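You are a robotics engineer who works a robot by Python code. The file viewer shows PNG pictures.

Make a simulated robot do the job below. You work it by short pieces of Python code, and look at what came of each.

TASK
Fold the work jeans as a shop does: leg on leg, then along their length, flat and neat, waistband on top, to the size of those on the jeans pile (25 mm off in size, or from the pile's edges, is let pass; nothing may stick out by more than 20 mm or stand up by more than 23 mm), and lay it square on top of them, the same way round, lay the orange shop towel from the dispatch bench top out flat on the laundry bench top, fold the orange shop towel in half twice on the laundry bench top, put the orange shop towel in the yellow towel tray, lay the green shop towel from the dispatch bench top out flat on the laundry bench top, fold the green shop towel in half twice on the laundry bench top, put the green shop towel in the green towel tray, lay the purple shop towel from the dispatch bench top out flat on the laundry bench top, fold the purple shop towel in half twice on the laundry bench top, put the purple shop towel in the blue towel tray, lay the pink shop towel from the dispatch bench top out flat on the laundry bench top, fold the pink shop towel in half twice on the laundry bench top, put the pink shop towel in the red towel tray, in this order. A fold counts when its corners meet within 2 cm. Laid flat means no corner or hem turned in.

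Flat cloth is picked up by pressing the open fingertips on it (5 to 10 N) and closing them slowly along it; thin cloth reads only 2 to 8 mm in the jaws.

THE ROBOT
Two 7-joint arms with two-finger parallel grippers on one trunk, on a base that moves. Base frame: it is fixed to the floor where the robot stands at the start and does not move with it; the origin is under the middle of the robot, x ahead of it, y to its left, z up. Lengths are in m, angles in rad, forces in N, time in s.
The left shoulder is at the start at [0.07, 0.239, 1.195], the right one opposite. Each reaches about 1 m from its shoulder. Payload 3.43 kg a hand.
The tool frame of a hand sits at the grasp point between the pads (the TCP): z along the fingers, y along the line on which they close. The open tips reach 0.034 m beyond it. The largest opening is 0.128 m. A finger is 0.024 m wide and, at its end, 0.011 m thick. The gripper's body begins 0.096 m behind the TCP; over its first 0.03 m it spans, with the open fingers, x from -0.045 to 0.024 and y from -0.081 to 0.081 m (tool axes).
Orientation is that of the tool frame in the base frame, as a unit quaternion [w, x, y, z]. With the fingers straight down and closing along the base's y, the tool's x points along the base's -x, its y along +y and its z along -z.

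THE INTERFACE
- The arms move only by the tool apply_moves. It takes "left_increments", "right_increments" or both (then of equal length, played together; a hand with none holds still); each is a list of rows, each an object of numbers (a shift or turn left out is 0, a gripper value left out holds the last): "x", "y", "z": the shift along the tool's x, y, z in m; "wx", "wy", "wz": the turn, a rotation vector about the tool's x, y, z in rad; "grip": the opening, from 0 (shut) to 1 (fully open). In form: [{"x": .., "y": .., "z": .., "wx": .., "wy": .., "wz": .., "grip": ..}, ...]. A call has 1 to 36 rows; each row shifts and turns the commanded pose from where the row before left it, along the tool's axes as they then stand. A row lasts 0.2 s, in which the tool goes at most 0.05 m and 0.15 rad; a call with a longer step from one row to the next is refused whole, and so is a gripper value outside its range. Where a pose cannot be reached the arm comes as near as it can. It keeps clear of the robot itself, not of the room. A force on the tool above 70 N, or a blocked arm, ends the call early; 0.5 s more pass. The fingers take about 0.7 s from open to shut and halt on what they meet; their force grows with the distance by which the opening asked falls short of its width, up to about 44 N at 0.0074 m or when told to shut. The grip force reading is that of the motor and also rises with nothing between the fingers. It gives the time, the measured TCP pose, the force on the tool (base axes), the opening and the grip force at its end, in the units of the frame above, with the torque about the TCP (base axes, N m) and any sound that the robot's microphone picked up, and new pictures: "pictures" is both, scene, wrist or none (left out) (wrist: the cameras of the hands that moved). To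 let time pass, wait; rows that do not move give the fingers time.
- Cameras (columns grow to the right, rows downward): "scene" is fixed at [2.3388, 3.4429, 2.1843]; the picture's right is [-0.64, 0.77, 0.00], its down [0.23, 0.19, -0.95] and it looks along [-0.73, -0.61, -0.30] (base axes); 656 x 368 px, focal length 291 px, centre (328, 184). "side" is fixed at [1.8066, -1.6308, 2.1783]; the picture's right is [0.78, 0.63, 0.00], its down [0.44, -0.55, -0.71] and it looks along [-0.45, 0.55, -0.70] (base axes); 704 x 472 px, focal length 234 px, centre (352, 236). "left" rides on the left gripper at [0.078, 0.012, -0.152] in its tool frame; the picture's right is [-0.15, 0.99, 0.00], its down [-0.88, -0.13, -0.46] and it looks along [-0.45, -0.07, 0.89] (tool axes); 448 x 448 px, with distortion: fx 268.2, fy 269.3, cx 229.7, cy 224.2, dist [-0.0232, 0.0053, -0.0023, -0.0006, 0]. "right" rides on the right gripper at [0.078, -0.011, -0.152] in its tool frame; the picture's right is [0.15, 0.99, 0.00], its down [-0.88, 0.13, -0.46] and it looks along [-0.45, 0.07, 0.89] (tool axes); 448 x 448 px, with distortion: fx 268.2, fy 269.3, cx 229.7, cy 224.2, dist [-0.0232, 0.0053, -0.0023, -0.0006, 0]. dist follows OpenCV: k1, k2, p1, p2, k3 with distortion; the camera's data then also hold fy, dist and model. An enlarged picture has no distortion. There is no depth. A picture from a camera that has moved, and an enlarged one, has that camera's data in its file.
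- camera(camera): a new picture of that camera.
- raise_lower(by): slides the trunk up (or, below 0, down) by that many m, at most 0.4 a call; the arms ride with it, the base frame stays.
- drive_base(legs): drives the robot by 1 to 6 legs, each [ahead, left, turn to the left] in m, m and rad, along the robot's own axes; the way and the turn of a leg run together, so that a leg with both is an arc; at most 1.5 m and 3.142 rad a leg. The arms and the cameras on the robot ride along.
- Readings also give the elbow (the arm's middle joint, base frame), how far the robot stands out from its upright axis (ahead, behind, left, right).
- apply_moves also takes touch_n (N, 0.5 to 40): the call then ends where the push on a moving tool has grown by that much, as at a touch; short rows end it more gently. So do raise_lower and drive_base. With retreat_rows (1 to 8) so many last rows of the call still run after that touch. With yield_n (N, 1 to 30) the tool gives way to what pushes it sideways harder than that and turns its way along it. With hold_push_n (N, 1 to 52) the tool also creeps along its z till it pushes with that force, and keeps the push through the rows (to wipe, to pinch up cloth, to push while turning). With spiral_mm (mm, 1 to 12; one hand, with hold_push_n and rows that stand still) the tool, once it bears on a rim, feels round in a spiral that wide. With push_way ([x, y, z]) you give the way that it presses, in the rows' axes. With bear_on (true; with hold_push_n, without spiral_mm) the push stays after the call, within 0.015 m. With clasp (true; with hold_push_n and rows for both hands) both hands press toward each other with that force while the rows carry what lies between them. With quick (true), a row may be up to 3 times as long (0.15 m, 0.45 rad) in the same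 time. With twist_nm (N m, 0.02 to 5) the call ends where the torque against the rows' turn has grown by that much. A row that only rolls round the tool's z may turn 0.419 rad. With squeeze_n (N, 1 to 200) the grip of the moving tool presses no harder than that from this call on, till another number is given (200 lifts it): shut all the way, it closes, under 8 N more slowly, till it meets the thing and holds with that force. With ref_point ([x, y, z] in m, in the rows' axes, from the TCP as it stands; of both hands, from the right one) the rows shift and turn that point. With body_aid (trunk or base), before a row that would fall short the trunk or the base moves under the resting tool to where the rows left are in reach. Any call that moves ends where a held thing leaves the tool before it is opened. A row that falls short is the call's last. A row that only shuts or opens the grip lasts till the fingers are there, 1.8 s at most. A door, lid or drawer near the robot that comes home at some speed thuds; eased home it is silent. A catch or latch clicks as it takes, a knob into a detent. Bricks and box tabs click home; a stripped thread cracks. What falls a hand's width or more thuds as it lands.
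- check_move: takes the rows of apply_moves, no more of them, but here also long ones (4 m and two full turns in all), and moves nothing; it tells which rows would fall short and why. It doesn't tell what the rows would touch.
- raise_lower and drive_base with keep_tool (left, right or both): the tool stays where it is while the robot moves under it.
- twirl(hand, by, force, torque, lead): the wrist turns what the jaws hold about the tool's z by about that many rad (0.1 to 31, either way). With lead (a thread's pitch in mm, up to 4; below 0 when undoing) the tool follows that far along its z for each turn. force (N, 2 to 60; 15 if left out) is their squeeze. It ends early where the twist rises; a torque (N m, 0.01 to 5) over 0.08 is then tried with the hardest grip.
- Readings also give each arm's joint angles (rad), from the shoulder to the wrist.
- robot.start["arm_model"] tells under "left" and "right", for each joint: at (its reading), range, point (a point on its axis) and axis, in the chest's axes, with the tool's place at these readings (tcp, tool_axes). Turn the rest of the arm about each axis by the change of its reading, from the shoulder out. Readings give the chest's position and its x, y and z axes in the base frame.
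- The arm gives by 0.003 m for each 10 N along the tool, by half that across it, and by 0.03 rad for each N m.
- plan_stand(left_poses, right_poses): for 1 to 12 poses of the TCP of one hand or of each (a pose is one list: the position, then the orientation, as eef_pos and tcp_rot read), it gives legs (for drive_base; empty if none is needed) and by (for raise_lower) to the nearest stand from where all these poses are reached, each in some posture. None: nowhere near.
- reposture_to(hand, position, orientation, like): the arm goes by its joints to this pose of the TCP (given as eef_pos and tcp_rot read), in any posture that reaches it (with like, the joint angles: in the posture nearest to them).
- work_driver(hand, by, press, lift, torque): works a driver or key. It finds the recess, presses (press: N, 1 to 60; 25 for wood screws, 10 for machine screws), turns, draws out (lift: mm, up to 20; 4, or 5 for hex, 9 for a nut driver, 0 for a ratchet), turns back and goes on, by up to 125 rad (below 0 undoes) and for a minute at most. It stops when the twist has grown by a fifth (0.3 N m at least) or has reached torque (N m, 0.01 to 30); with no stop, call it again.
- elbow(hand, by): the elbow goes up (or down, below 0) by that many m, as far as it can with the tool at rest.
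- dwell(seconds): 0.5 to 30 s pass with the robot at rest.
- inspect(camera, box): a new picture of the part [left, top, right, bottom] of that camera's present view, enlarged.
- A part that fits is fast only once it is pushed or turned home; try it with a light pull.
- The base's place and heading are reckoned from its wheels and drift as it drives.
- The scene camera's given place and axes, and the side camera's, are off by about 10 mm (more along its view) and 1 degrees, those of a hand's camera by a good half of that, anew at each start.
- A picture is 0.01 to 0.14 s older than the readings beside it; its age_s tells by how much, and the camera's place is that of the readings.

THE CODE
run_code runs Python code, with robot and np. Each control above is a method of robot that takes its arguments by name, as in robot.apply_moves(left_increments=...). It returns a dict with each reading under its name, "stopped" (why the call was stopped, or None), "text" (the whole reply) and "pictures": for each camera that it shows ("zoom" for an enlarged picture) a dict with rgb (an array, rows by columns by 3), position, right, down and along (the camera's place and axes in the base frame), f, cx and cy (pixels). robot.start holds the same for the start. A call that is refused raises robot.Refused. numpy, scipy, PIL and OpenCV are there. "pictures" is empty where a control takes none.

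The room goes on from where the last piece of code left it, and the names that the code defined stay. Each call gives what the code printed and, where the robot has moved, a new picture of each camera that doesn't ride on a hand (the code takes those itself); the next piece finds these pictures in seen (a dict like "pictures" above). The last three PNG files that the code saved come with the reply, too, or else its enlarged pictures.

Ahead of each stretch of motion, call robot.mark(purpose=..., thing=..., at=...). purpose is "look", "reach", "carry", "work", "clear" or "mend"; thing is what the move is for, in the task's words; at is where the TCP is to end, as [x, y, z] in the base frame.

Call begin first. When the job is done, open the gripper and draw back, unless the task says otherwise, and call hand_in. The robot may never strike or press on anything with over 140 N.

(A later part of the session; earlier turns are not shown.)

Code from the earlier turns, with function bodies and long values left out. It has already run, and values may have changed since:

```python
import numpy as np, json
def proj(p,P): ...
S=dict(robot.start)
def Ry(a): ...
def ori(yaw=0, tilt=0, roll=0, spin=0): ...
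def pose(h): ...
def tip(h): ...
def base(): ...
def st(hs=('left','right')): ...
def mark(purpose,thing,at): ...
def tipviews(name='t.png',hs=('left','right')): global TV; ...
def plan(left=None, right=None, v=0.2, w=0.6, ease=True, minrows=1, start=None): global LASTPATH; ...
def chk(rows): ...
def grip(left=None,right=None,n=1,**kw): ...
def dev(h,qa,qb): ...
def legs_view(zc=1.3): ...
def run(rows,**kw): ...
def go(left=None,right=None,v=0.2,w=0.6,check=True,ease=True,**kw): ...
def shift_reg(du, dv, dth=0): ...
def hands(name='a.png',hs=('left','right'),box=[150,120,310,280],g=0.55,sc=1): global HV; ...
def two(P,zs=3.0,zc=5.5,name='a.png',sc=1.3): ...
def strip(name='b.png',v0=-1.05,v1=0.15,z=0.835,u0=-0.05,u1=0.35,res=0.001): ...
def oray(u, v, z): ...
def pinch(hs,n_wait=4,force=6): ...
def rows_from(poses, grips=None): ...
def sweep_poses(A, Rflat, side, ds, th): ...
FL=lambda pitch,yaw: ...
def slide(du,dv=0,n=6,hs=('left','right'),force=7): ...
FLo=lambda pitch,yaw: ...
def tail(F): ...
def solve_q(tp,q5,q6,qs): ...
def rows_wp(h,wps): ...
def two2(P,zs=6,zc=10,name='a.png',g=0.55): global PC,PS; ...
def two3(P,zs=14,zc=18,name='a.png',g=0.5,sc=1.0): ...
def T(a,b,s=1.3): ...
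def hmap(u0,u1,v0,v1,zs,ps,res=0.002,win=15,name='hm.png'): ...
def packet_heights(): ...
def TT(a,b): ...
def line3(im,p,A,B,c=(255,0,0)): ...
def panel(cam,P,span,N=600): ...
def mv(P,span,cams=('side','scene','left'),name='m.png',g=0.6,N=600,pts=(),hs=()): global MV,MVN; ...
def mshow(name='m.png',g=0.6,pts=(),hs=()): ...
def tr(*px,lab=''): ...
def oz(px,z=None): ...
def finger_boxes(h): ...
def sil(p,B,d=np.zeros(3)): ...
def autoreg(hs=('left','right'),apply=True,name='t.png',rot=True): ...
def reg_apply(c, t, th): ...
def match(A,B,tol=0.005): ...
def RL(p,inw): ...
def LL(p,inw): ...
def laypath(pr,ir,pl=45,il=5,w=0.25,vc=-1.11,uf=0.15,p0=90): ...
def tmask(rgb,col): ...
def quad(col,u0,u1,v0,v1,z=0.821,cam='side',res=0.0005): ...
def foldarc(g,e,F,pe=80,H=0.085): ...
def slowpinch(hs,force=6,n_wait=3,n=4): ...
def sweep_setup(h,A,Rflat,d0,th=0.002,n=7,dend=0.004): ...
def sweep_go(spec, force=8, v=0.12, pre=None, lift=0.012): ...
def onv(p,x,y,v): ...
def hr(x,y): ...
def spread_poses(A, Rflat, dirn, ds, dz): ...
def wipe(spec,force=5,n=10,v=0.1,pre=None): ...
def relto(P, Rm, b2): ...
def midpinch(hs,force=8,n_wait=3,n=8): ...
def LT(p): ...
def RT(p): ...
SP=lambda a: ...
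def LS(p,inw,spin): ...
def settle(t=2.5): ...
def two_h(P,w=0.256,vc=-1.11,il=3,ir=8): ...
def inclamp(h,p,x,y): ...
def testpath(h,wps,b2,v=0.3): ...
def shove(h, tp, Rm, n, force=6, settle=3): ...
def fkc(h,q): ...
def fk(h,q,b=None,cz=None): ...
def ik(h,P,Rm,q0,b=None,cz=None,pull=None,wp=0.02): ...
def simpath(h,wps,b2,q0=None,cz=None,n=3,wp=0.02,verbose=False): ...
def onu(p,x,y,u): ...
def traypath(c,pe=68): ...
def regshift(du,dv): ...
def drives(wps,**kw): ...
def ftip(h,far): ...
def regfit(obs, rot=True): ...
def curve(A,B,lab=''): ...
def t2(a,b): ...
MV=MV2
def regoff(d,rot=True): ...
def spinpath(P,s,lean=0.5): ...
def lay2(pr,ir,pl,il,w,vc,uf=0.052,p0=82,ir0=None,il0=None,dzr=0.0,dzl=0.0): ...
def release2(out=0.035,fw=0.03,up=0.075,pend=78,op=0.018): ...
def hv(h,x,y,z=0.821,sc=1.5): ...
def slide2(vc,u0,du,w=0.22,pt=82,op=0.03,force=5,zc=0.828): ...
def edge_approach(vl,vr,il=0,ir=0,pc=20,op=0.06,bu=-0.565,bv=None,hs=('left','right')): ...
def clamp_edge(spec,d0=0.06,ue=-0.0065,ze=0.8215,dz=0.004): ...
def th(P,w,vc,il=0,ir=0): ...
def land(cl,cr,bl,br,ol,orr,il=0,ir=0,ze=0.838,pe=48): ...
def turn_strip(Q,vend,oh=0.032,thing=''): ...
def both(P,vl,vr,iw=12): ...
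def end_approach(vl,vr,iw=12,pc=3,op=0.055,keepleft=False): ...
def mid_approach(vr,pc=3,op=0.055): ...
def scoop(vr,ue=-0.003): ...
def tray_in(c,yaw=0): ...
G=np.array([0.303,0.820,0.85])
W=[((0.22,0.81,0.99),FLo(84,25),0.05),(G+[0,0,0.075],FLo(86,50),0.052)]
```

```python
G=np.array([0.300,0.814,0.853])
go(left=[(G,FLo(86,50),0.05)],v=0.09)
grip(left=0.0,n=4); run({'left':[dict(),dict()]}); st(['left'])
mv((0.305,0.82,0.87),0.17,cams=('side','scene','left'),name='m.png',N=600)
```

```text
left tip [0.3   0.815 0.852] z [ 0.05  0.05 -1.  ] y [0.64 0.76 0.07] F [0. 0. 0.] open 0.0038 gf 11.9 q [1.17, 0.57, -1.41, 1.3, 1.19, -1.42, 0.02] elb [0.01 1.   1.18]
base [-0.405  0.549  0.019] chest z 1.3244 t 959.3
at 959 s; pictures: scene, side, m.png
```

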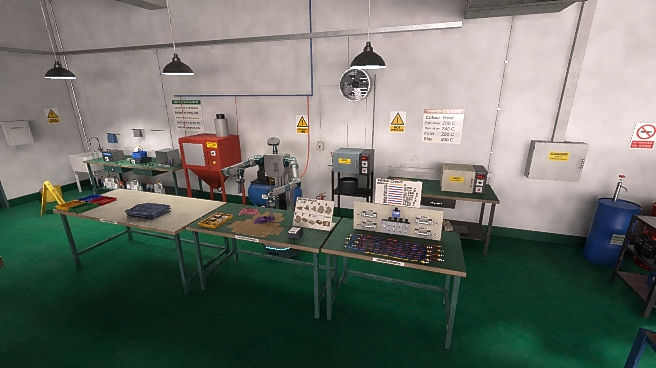

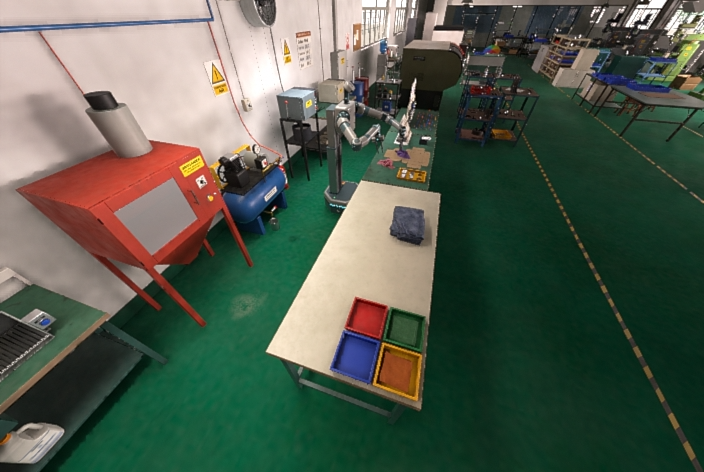

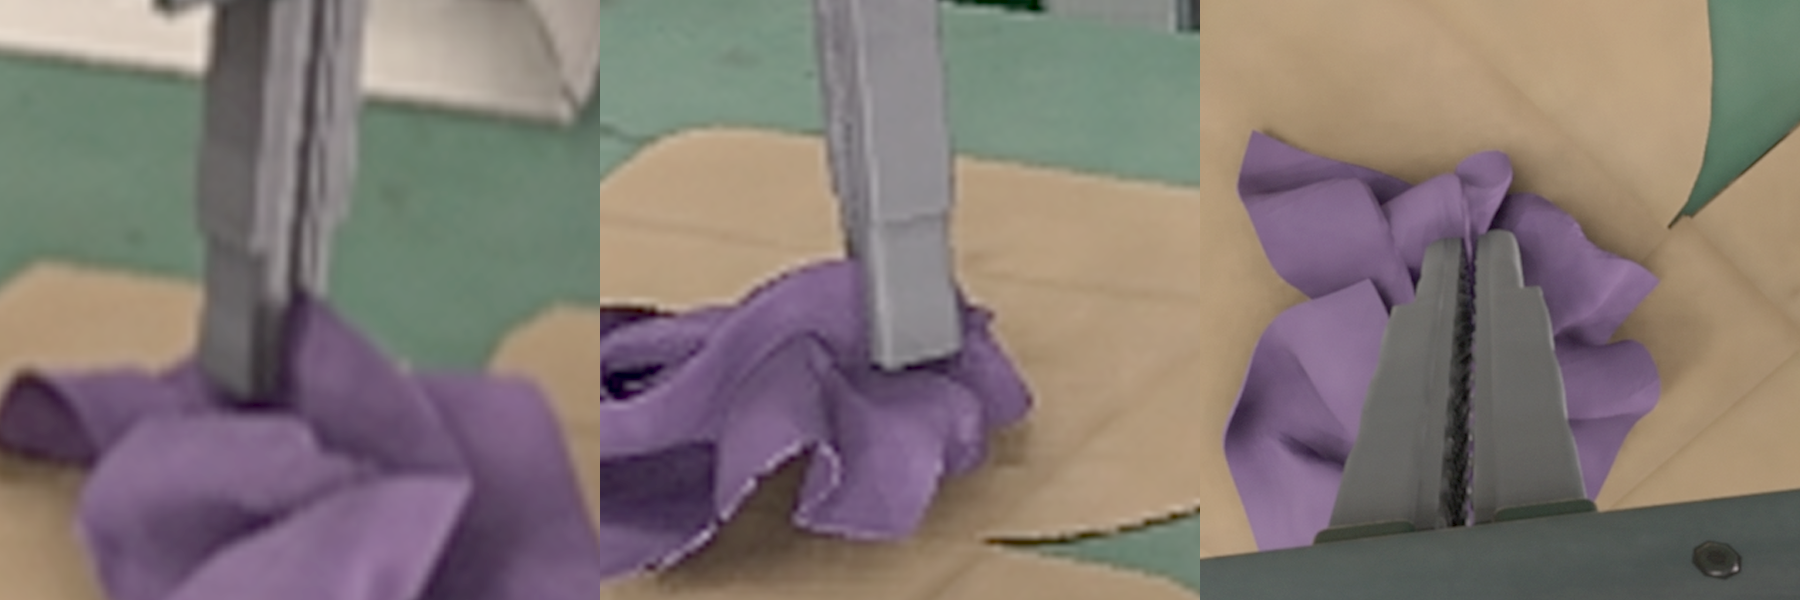

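```python
mark('carry','purple shop towel',(0.22,-1.03,1.29))
rows=plan(left=[((0.30,0.81,0.93),FLo(86,48),None),((0.285,0.78,1.10),FLo(83,32),None),((0.225,0.65,1.26),LL(76,12),None)],v=0.2,w=0.6)
rows['left'][0]['grip']=0.0
print(chk(rows)['text']); run(rows); st(['left'])
mv(tip('left')+[0,0,-0.15],0.5,cams=('side','scene','right'),name='m.png',N=600)
```

```text
every row is in reach
left tip [0.224 0.649 1.26 ] z [ 0.24 -0.21 -0.95] y [0.97 0.   0.24] F [ 0.3  0.9 -0.3] open 0.0038 gf 11.4 q [1.65, 0.54, -1.15, 1.79, 1.58, -1.73, -0.36] elb [0.04 0.99 1.37]
base [-0.405  0.549  0.019] chest z 1.3269 t 962.5
at 963 s; pictures: scene, side, m.png
```

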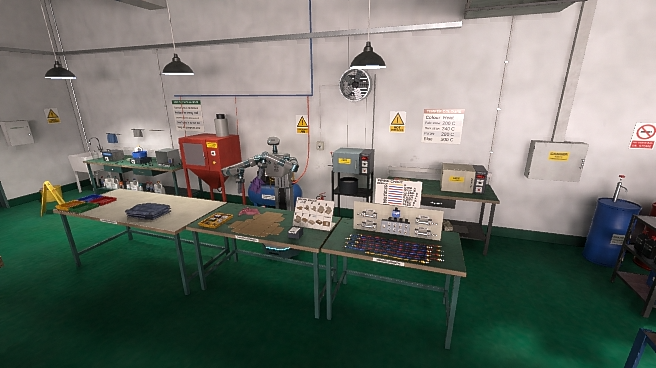

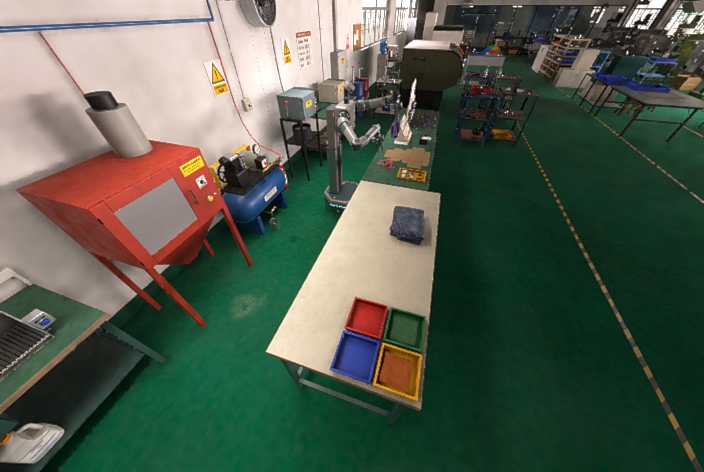

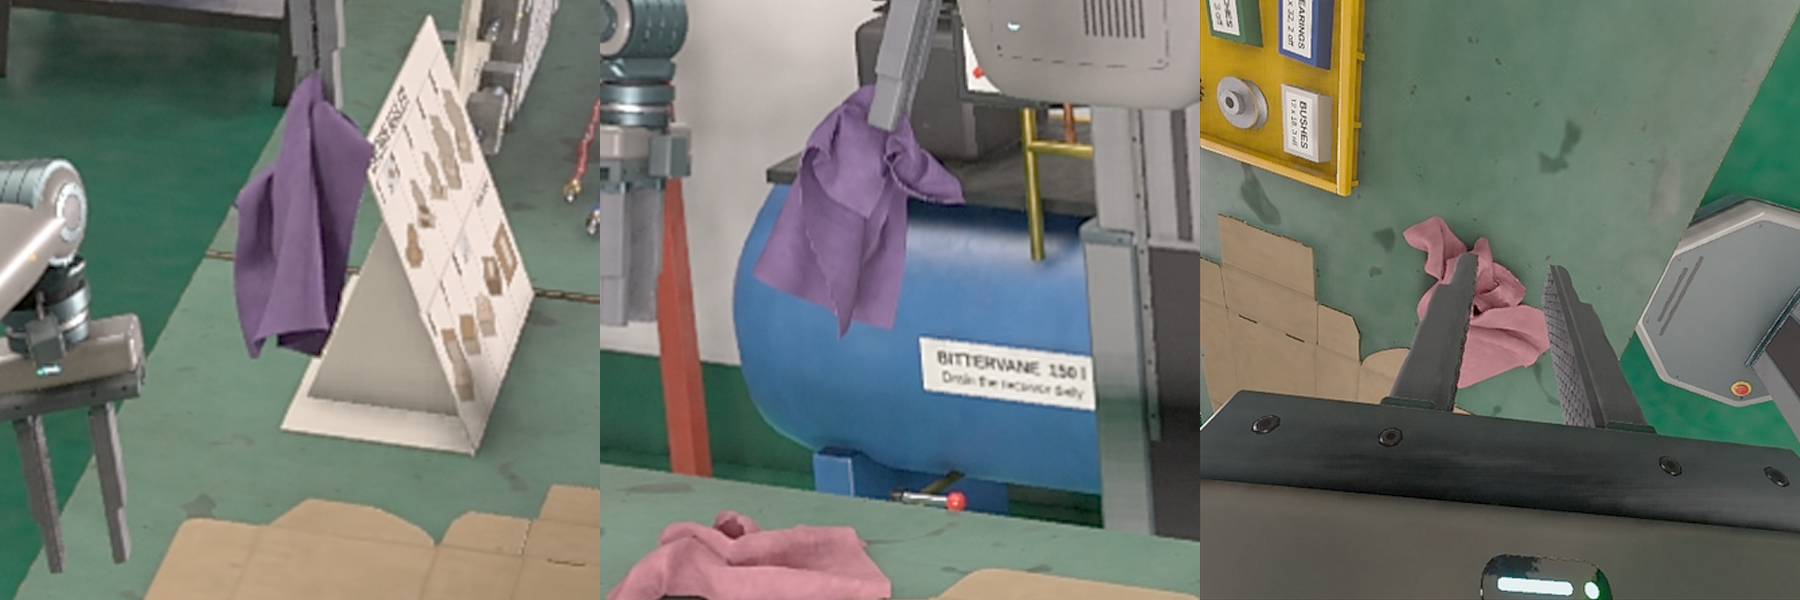

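```python
r=drives([(-0.40,-0.28,0),(-0.41,-1.11,0)]); print(r['stopped']); st()
tipviews('t.png')
mv(tip('left')+[0,0,-0.11],0.34,cams=('side','scene','left'),name='m.png',N=600)
```

```text
None
left tip [ 0.205 -1.049  1.26 ] z [ 0.23 -0.21 -0.95] y [ 0.97 -0.02  0.24] F [ 0.1 -0.3 -0.8] open 0.0038 gf 11.5 q [1.65, 0.54, -1.15, 1.79, 1.58, -1.73, -0.36] elb [ 0.03 -0.71  1.37]
right tip [ 0.102 -1.388  1.02 ] z [ 0.26  0.02 -0.97] y [-0.96 -0.07 -0.26] F [0.7 0.4 0.4] open 0.0395 gf 0.1 q [1.12, 0.91, -1.14, 2.27, 1.15, -1.69, -0.42] elb [-0.1  -1.7   1.22]
base [-0.425 -1.133 -0.013] chest z 1.3273 t 974.7
at 976 s; pictures: scene, side, t.png, m.png
```

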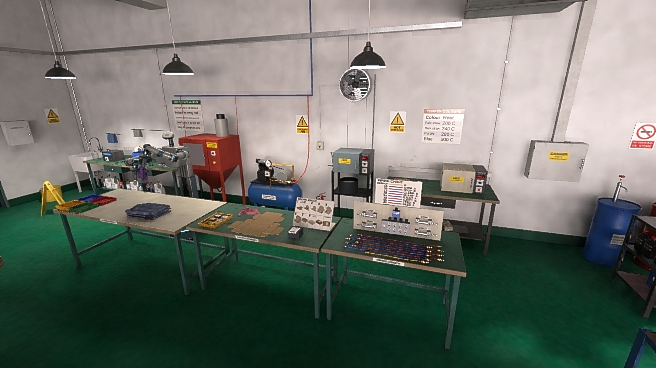

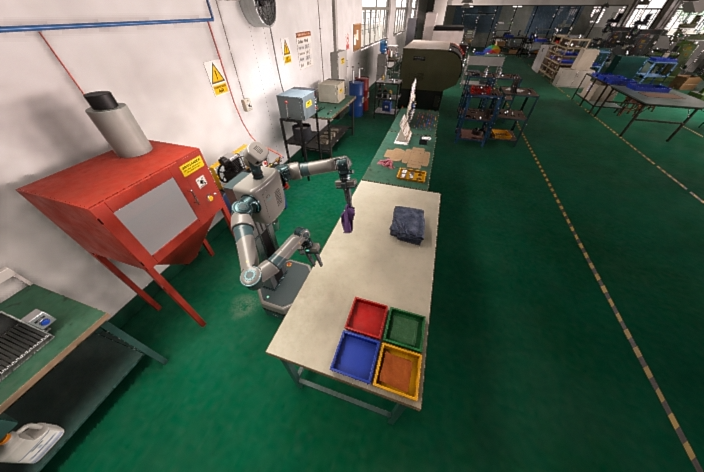

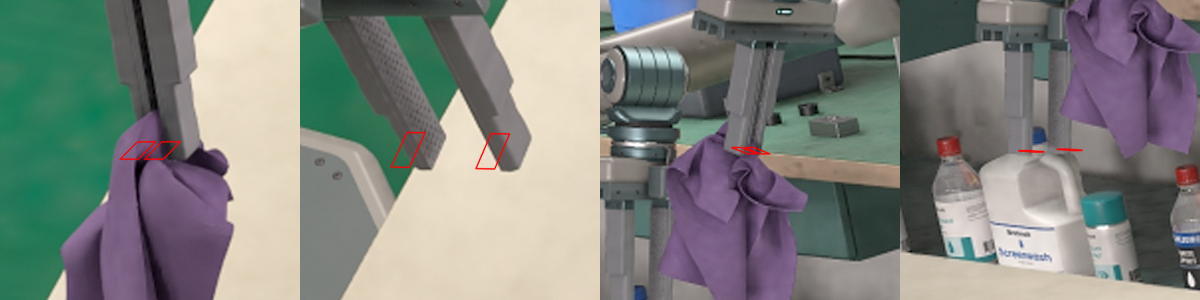

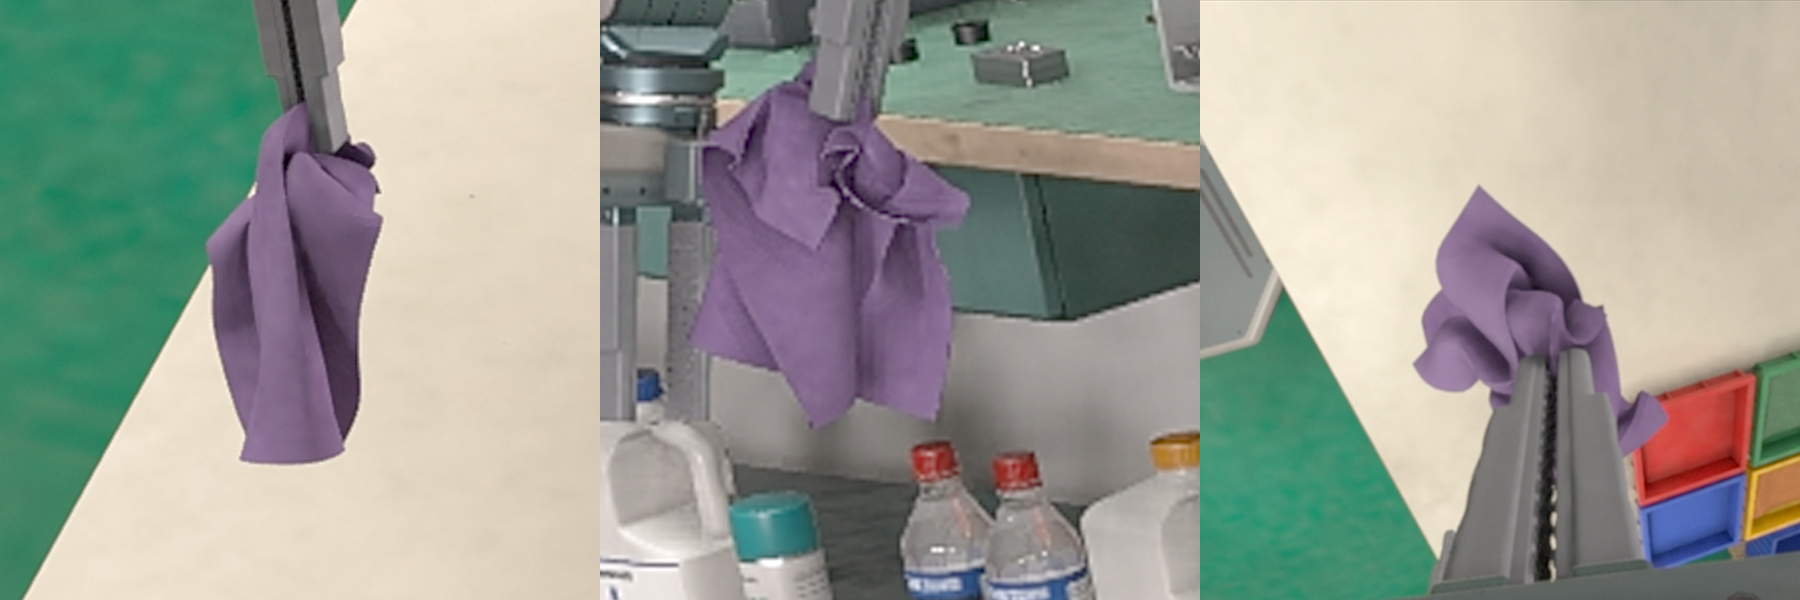

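```python
regoff({('side','left'):(20,2),('side','right'):(20,2),('scene','left'):(-9,0),('scene','right'):(-11,0)})
tipviews('t.png'); print(base())
mv(tip('left')+[0,0,-0.11],0.30,cams=('side','scene','left'),name='m.png',N=600)
```

```text
reg [0.0111 0.0006 0.0008] res [-0.1  0.5  0.4  1.6  0.7  2.6  2.8  2.8  0.1]
[-0.41349424 -1.13237419 -0.01267333]
at 976 s; pictures: t.png, m.png
```

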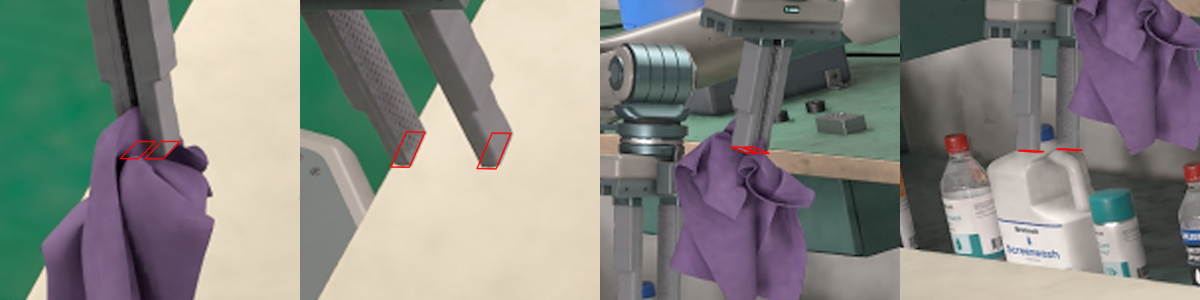

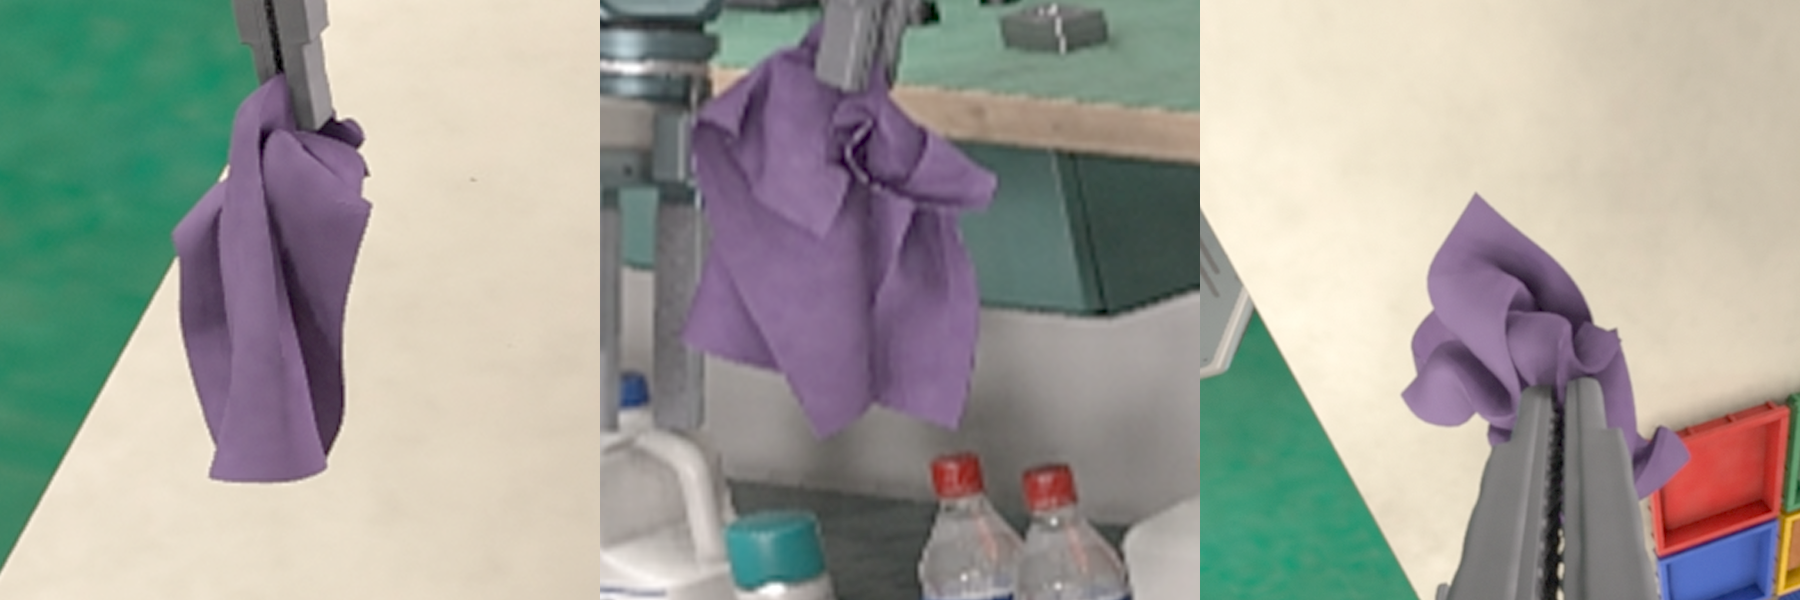

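```python
match({'s1':(210,478),'s2':(326,468),'s3':(172,234),'s4':(370,205),'s5':(368,175)},{'A':(822,440),'B':(960,430),'C':(822,236),'D':(997,185),'E':(683,340),'F':(695,125)},0.006)
print()
match({'l1':(1476,193),'l2':(1400,397),'l3':(1618,329),'l4':(1690,455),'l5':(1490,438),'l6':(1640,498)},{'A':(822,440),'B':(960,430),'C':(822,236),'D':(997,185),'E':(683,340),'F':(695,125)},0.006)
```

```text
s2 A [ 0.243 -1.089  1.079] 0.0009 d to L 0.187 R 0.330
s2 E [ 0.261 -1.144  1.133] 0.0001 d to L 0.165 R 0.306
s3 D [ 0.15  -1.056  1.187] 0.0049 d to L 0.099 R 0.372
s4 F [ 0.267 -1.091  1.252] 0.0031 d to L 0.067 R 0.406

l1 B [ 0.224 -1.013  1.087] 0.002 d to L 0.177 R 0.396
l1 D [ 0.21  -0.981  1.213] 0.0046 d to L 0.082 R 0.459
l2 B [ 0.133 -1.136  1.048] 0.0026 d to L 0.244 R 0.253
l4 F [ 0.27  -1.093  1.251] 0.0013 d to L 0.070 R 0.404
l5 C [ 0.193 -1.116  1.17 ] 0.0039 d to L 0.115 R 0.319
l6 F [ 0.249 -1.119  1.242] 0.0004 d to L 0.080 R 0.374
at 976 s; pictures: none, as the robot has not moved
```

```python
W=[((0.15,-1.32,1.04),ori(74,55),0.04),((0.185,-1.215,1.06),ori(70,100),0.035)]
print(chk(plan(right=W,v=0.2,w=0.7))['text'])
mark('reach','purple shop towel',(0.23,-1.11,1.09))
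go(right=W,v=0.2,w=0.7); st(['right'])
mv((0.22,-1.06,1.13),0.26,cams=('side','scene','right'),name='m.png',N=600)
```

```text
every row is in reach
right tip [ 0.186 -1.215  1.062] z [0.34 0.93 0.17] y [-0.94  0.34 -0.  ] F [-0.6  0.6 -0.3] open 0.0363 gf 0.1 q [0.29, 0.59, -0.46, 1.75, 2.3, -0.74, -1.52] elb [-0.22 -1.6   0.99]
base [-0.413 -1.132 -0.013] chest z 1.3287 t 979.7
at 980 s; pictures: scene, side, m.png
```

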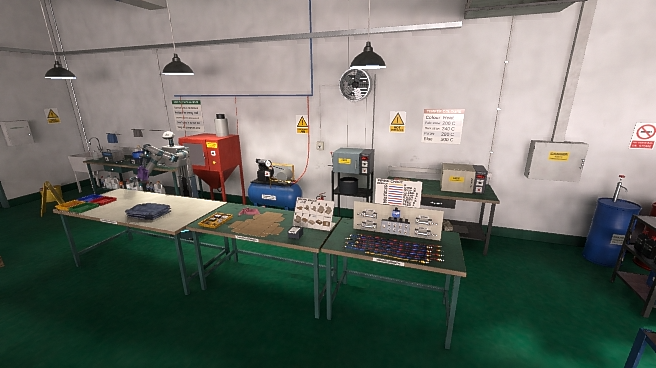

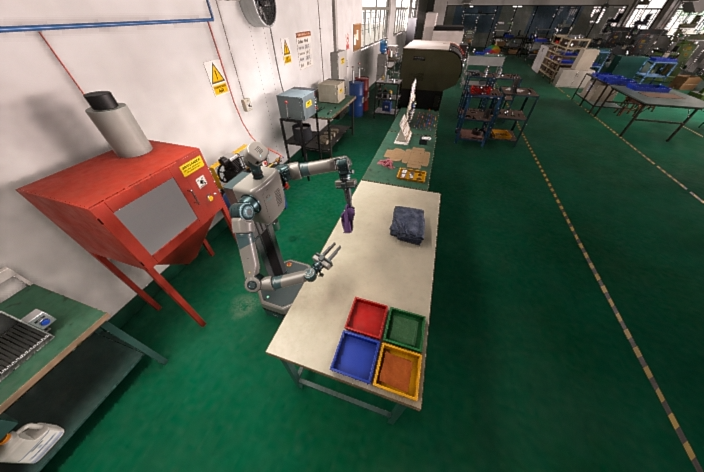

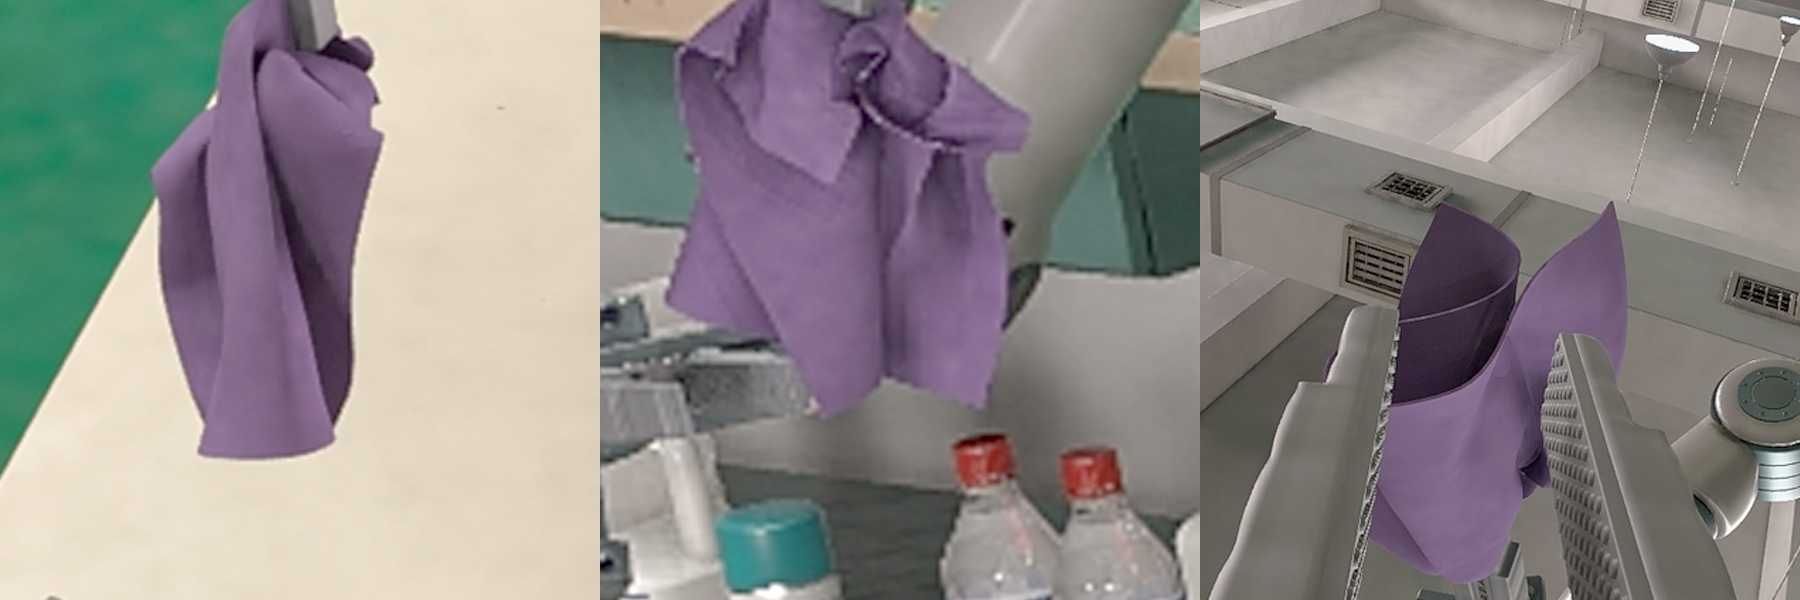

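```python
A_=tr((822,418),(1441,203),lab='A'); B_=tr((982,408),(1613,201),lab='B')
# hems at A
curve([(790,370),(765,322),(730,260)],[(1441,203),(1420,245),(1402,290),(1398,330)],'A side hem')
curve([(850,405),(878,380)],[(1441,203),(1475,217),(1505,238),(1520,262)],'A low hem')
curve([(950,397),(920,388),(890,378)],[(1613,201),(1585,232),(1550,260),(1525,290),(1512,320)],'B low hem')
curve([(993,370),(1002,320),(1005,260)],[(1613,201),(1622,240),(1627,290),(1624,370)],'B side hem')
```

```text
A [ 0.241 -1.094  1.08 ] [0.0003, 0.0003]
B [ 0.182 -1.074  1.068] [0.0001, 0.0001]
A side hem (790, 370) [1415.  258.] [ 0.247 -1.099  1.102] 0.0
A side hem (765, 322) [1400.  314.] [ 0.247 -1.107  1.123] 0.0
A side hem (730, 260) [1398.  330.] [ 0.262 -1.088  1.153] 0.0094
A low hem (850, 405) [1475.  217.] [ 0.227 -1.093  1.081] 0.0001
A low hem (878, 380) [1451.  207.] [ 0.257 -1.036  1.106] 0.0
B low hem (950, 397) [1593.  223.] [ 0.185 -1.088  1.073] 0.0001
B low hem (920, 388) [1572.  242.] [ 0.189 -1.1    1.077] 0.0001
B low hem (890, 378) [1548.  262.] [ 0.193 -1.11   1.082] 0.0
B side hem (993, 370) [1622.  242.] [ 0.175 -1.072  1.084] 0.0
B side hem (1002, 320) [1627.  293.] [ 0.168 -1.069  1.105] 0.0
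B side hem (1005, 260) [1625.  351.] [ 0.162 -1.067  1.131] 0.0001
at 980 s; pictures: none, as the robot has not moved
```

```python
Rh=pose('left')[1]; th0=tip('left')
WL=spinpath((0.205,-1.06,1.27),130,0.4)
WR=[(None,None,None),((0.187,-1.20,1.06),ori(64,105),0.035),((0.19,-1.18,1.06),ori(58,110),0.035)]
rows=plan(left=WL,right=WR,v=0.15,w=0.7); print(chk(rows)['text'])
mark('work','purple shop towel',(0.205,-1.06,1.304))
go(left=WL,right=WR,v=0.15,w=0.7); st()
mv((0.225,-1.07,1.13),0.24,cams=('side','scene','right'),name='m.png',N=600)
```

```text
every row is in reach
left tip [ 0.205 -1.06   1.271] z [ 0.    0.13 -0.99] y [-0.6   0.79  0.1 ] F [ 0.3 -0.4 -0.5] open 0.0038 gf 10.9 q [2.02, 0.31, -1.68, 1.47, 1.93, -1.76, 1.8] elb [ 0.04 -0.8   1.5 ]
right tip [ 0.188 -1.181  1.057] z [0.5  0.8  0.34] y [-0.85  0.53  0.  ] F [ 0.1 -0.2  0.1] open 0.0363 gf 0.1 q [0.14, 0.36, -0.35, 1.78, 2.29, -0.61, -1.73] elb [-0.26 -1.52  0.93]
base [-0.413 -1.132 -0.013] chest z 1.3271 t 984.0
at 985 s; pictures: scene, side, m.png
```

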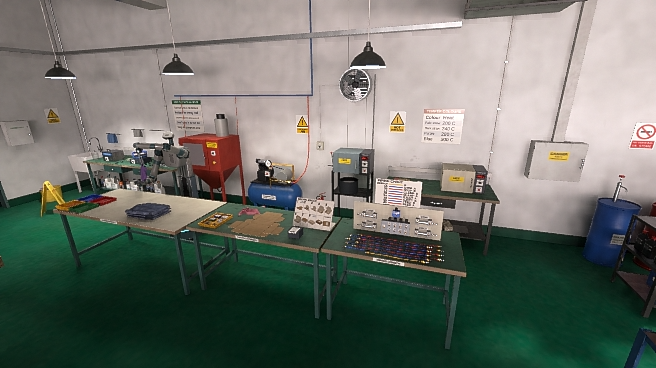

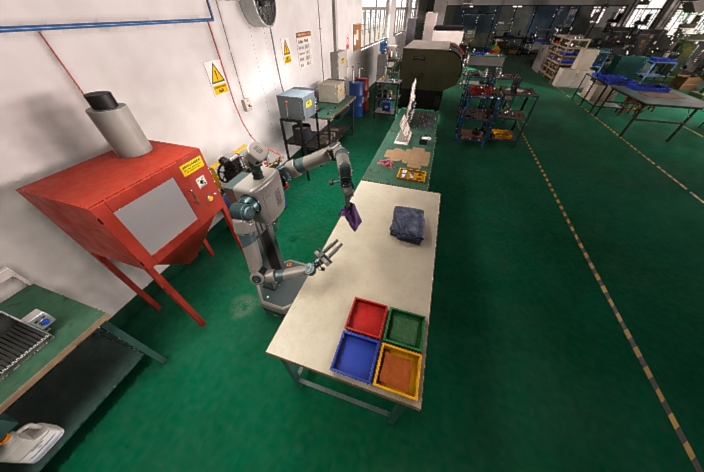

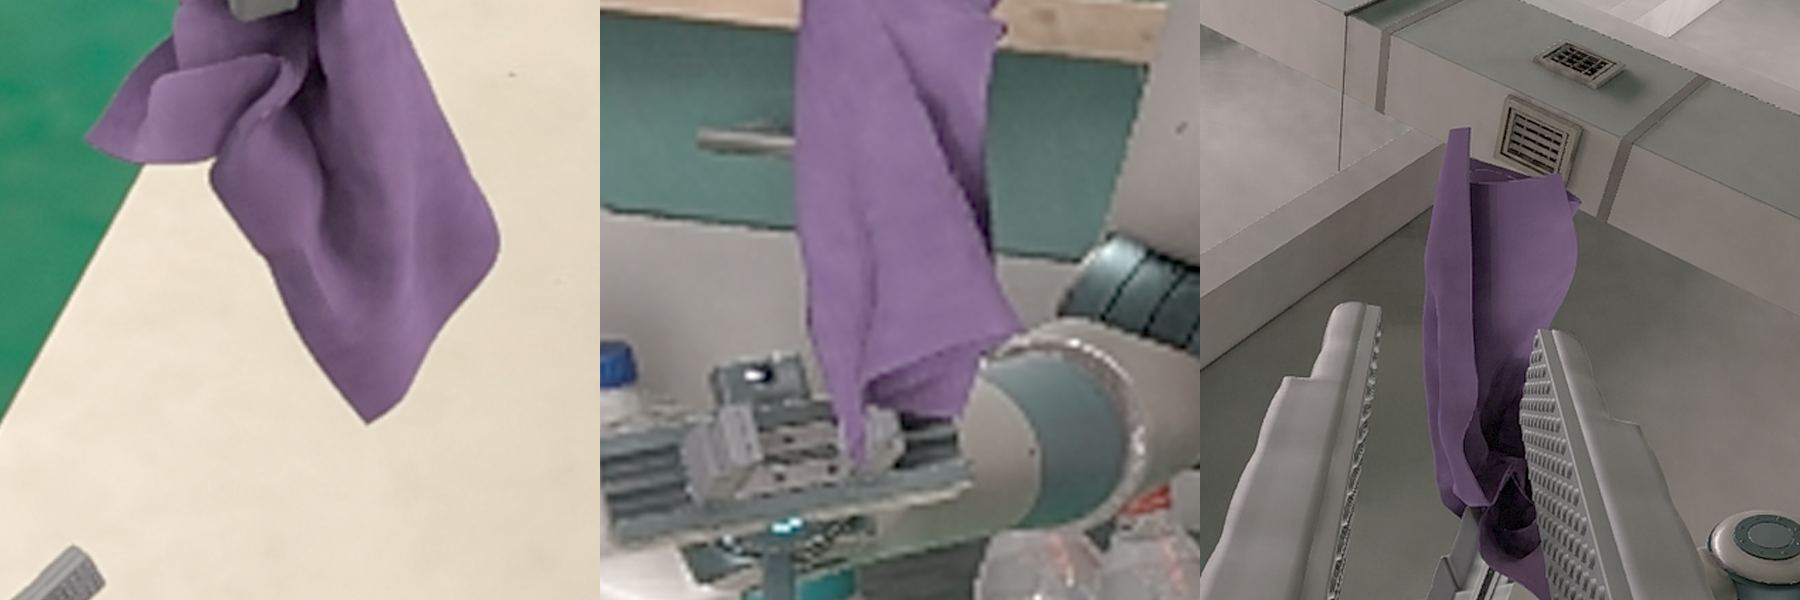

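```python
B_=tr((367,424),(858,468),(1469,128),lab='B')
tr((367,424),(1469,128)); tr((367,424),(858,468))
curve([(335,380),(300,325),(268,258)],[(1469,128),(1470,200),(1473,300),(1478,400),(1465,450)],'side hem')
curve([(400,400),(425,345),(470,290),(500,245)],[(858,468),(862,420),(865,378),(930,352),(1025,330)],'low hem')
```

```text
B [ 0.254 -1.07   1.068] [0.0016, 0.0028, 0.0019]
 [ 0.253 -1.068  1.068] [0.0004, 0.0004]
 [ 0.255 -1.071  1.07 ] [0.0019, 0.0019]
side hem (335, 380) [1471.  219.] [ 0.242 -1.076  1.097] 0.0
side hem (300, 325) [1473.  308.] [ 0.229 -1.083  1.129] 0.0001
side hem (268, 258) [1478.  391.] [ 0.218 -1.087  1.164] 0.0
low hem (400, 400) [859. 456.] [ 0.264 -1.059  1.077] 0.0001
low hem (425, 345) [862. 416.] [ 0.27  -1.045  1.097] 0.0001
low hem (470, 290) [864. 390.] [ 0.283 -1.025  1.113] 0.0
low hem (500, 245) [878. 373.] [ 0.29  -1.006  1.124] 0.0
at 985 s; pictures: none, as the robot has not moved
```

```python
Rg=ori(48,120); B_=np.array([0.253,-1.069,1.068]); G=B_+0.022*Rg[:,2]-0.018*Rg[:,0]
W=[(G-0.06*Rg[:,2],Rg,0.035),(G,Rg,0.035)]
mark('reach','purple shop towel',G-0.034*Rg[:,2])
go(right=W,v=0.1,w=0.5); st(['right'])
mv(G,0.14,cams=('side','scene','right'),name='m.png',N=600)
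```

```text
right tip [ 0.259 -1.061  1.095] z [0.58 0.64 0.5 ] y [-0.74  0.67 -0.  ] F [0.7 0.3 0.2] open 0.0363 gf 0.0 q [0.23, -0.06, -0.32, 1.55, 2.25, -0.56, -2.04] elb [-0.22 -1.34  0.92]
base [-0.413 -1.132 -0.013] chest z 1.3289 t 988.0
at 988 s; pictures: scene, side, m.png
```

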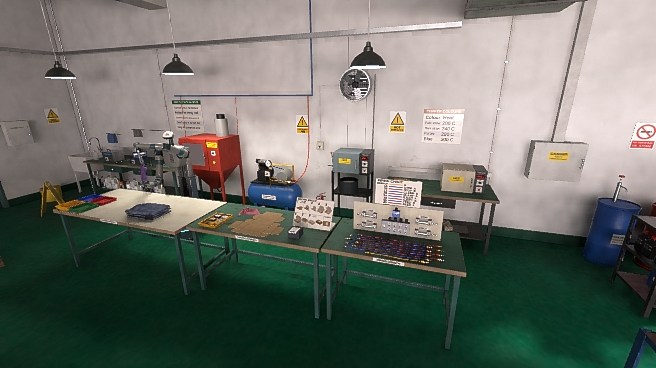

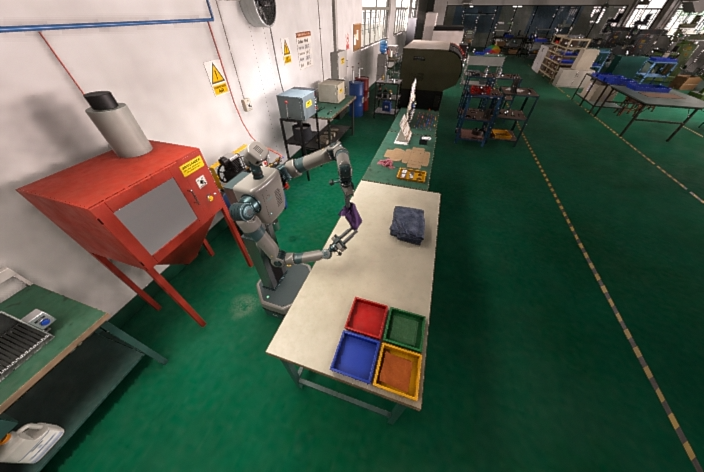

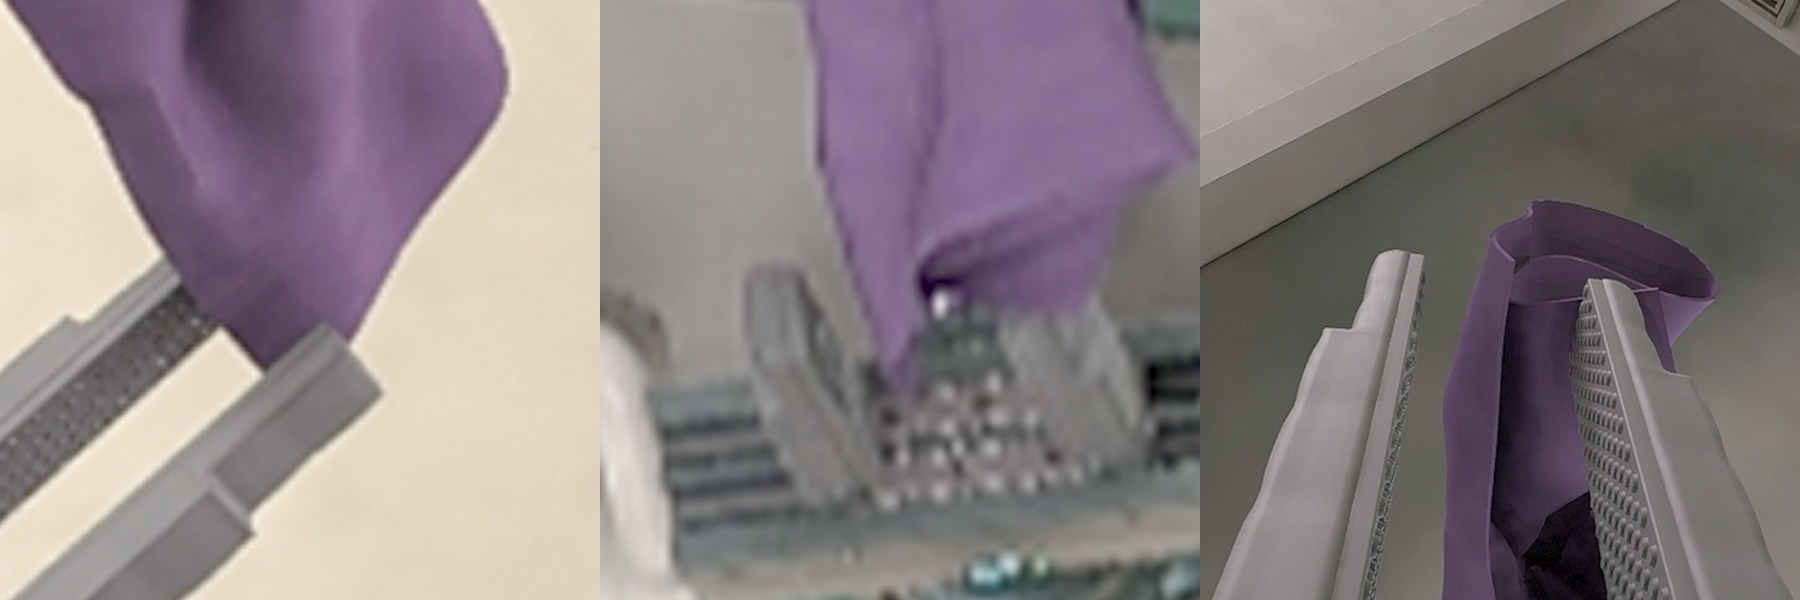

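```python
mark('work','purple shop towel',pose('right')[0])
grip(right=0.0); st(['right'])
mv(G,0.14,cams=('side','scene','right'),name='m.png',N=600)
WR=[((0.245,-1.12,1.14),ori(45,92),None),((0.23,-1.16,1.21),ori(35,65,0,-35),None),((0.22,-1.17,1.265),RL(75,15),None)]
WL=[((0.20,-1.04,1.24),FLo(84,95)@Ry(-np.radians(2)),None),((0.20,-1.03,1.18),FLo(78,50)@Ry(-np.radians(15)),None),((0.20,-1.03,1.13),FLo(70,10)@Ry(-np.radians(32)),None)]
print(chk(plan(left=WL,right=WR,v=0.15,w=0.7))['text'])
```

```text
right tip [ 0.259 -1.061  1.095] z [0.58 0.64 0.5 ] y [-0.74  0.67 -0.  ] F [-0.8 -0.2 -0.3] open 0.0019 gf 43.9 q [0.23, -0.06, -0.32, 1.55, 2.25, -0.56, -2.04] elb [-0.22 -1.34  0.92]
base [-0.413 -1.132 -0.013] chest z 1.3289 t 988.5
right hand would fall short: row 11, 12, 13, 14, 16 (row 11: joint 3, 5 at its end (1 is at the shoulder); short by 0.014 m and 0.14 rad; another posture of the arm reaches the last pose; with body_aid the robot looks for a place from which the rows are in reach)
at 989 s; pictures: scene, side, m.png
```

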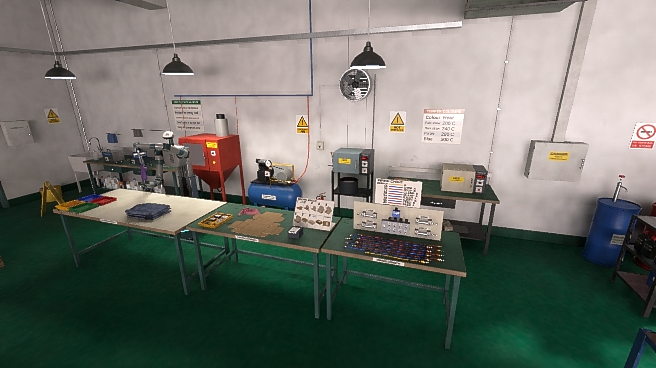

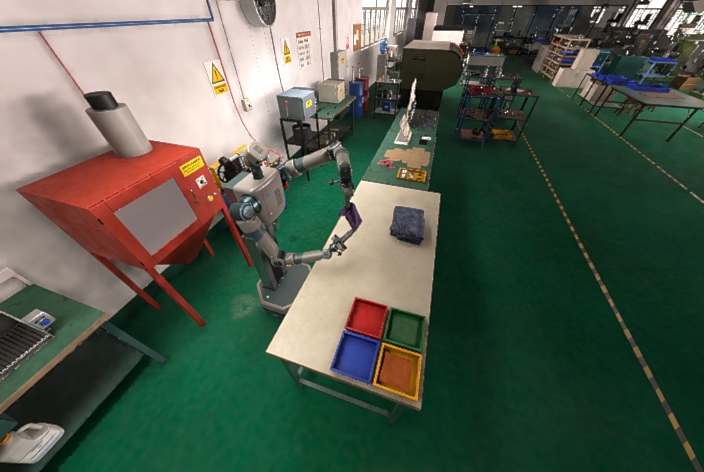

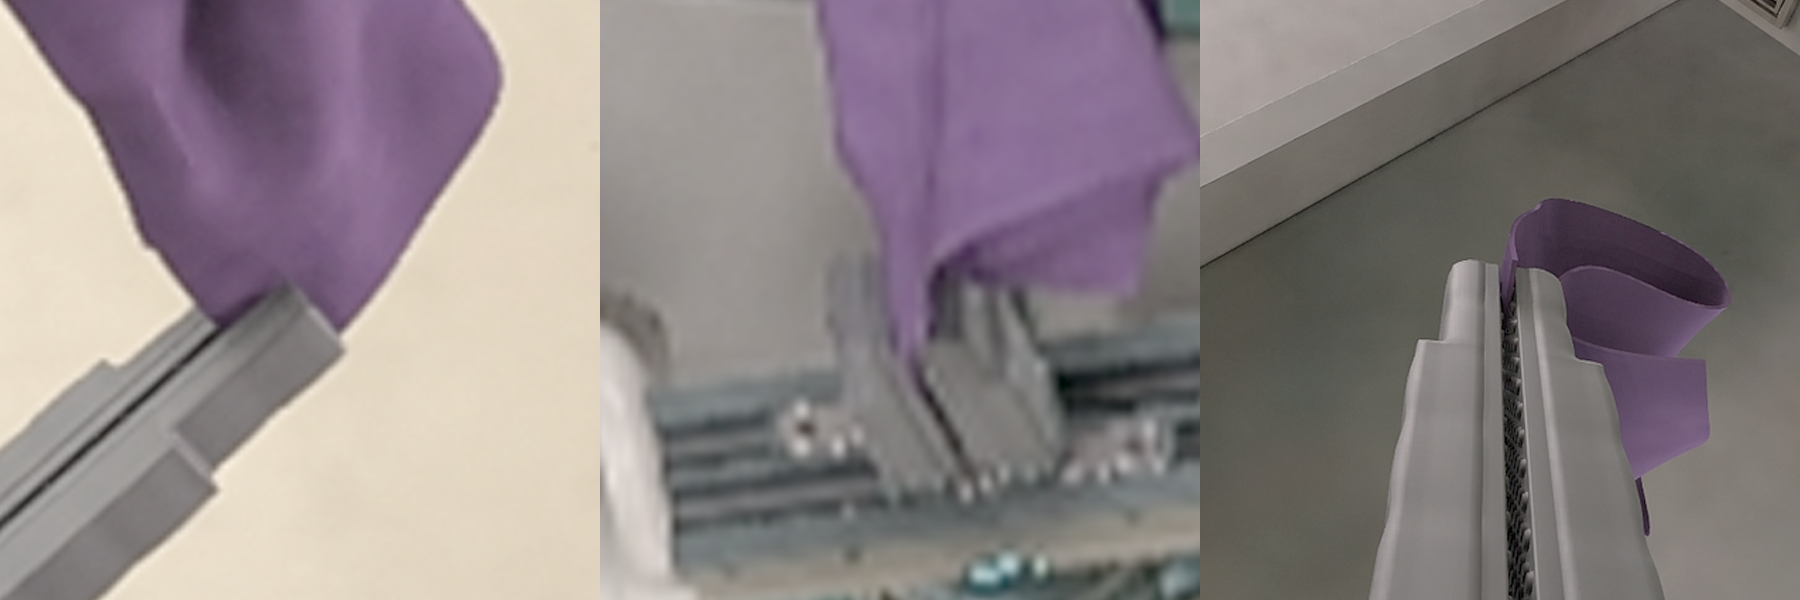

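```python
b2=base()
q0=np.array(S['right_joint angles'])
q1,e,err,mg=ik('right',np.array([0.22,-1.17,1.265]),RL(75,15),np.array([1.65,0.54,-1.15,1.79,1.58,-1.73,-0.36]),b2,None)
print(np.round(q1,2),err,mg)
for s in (0,0.25,0.5,0.75,1):
    P,R_,e=fk('right',q0+s*(q1-q0),b2,None); print(s,np.round(P,3),np.round(R_[:,2],2),np.round(R_[:,0],2),np.round(e,2))
```

```text
[ 1.91  0.51 -1.55  1.75  1.74 -1.37 -0.33] 1.5044803472397687e-06 0.6369182241421114
0 [ 0.259 -1.049  1.101] [0.57 0.65 0.5 ] [ 0.34  0.37 -0.86] [-0.21 -1.33  0.92]
0.25 [ 0.177 -0.938  1.245] [-0.01  0.93  0.38] [ 0.35  0.36 -0.86] [-0.06 -1.38  1.01]
0.5 [ 0.114 -0.919  1.245] [-0.29  0.94 -0.17] [ 0.41 -0.04 -0.91] [ 0.04 -1.44  1.15]
0.75 [ 0.146 -1.004  1.218] [-0.13  0.69 -0.71] [ 0.42 -0.61 -0.67] [ 0.07 -1.49  1.31]
1 [ 0.22  -1.17   1.265] [ 0.25  0.26 -0.93] [ 0.07 -0.97 -0.25] [ 0.02 -1.55  1.46]
at 989 s; pictures: none, as the robot has not moved
```

```python
cands={
'a':[((0.24,-1.11,1.15),ori(72,103),None),((0.225,-1.15,1.22),ori(80,62),None),((0.22,-1.17,1.265),RL(75,15),None)],
'b':[((0.24,-1.10,1.16),ori(80,105),None),((0.22,-1.13,1.23),ori(90,65),None),((0.22,-1.17,1.265),RL(75,15),None)],
'c':[((0.24,-1.11,1.15),ori(62,95),None),((0.225,-1.15,1.22),ori(62,58,0,-15),None),((0.22,-1.17,1.265),RL(75,15),None)],
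'd':[((0.24,-1.11,1.15),ori(62,95,0,-15),None),((0.225,-1.15,1.22),ori(55,62,0,-35),None),((0.22,-1.17,1.265),RL(75,15),None)],
}
for k,WR in cands.items(): print(k,chk(plan(left=WL,right=WR,v=0.15,w=0.7))['text'][:230])
```

```text
a every row is in reach
b every row is in reach
c every row is in reach
d every row is in reach
at 989 s; pictures: scene, side
```

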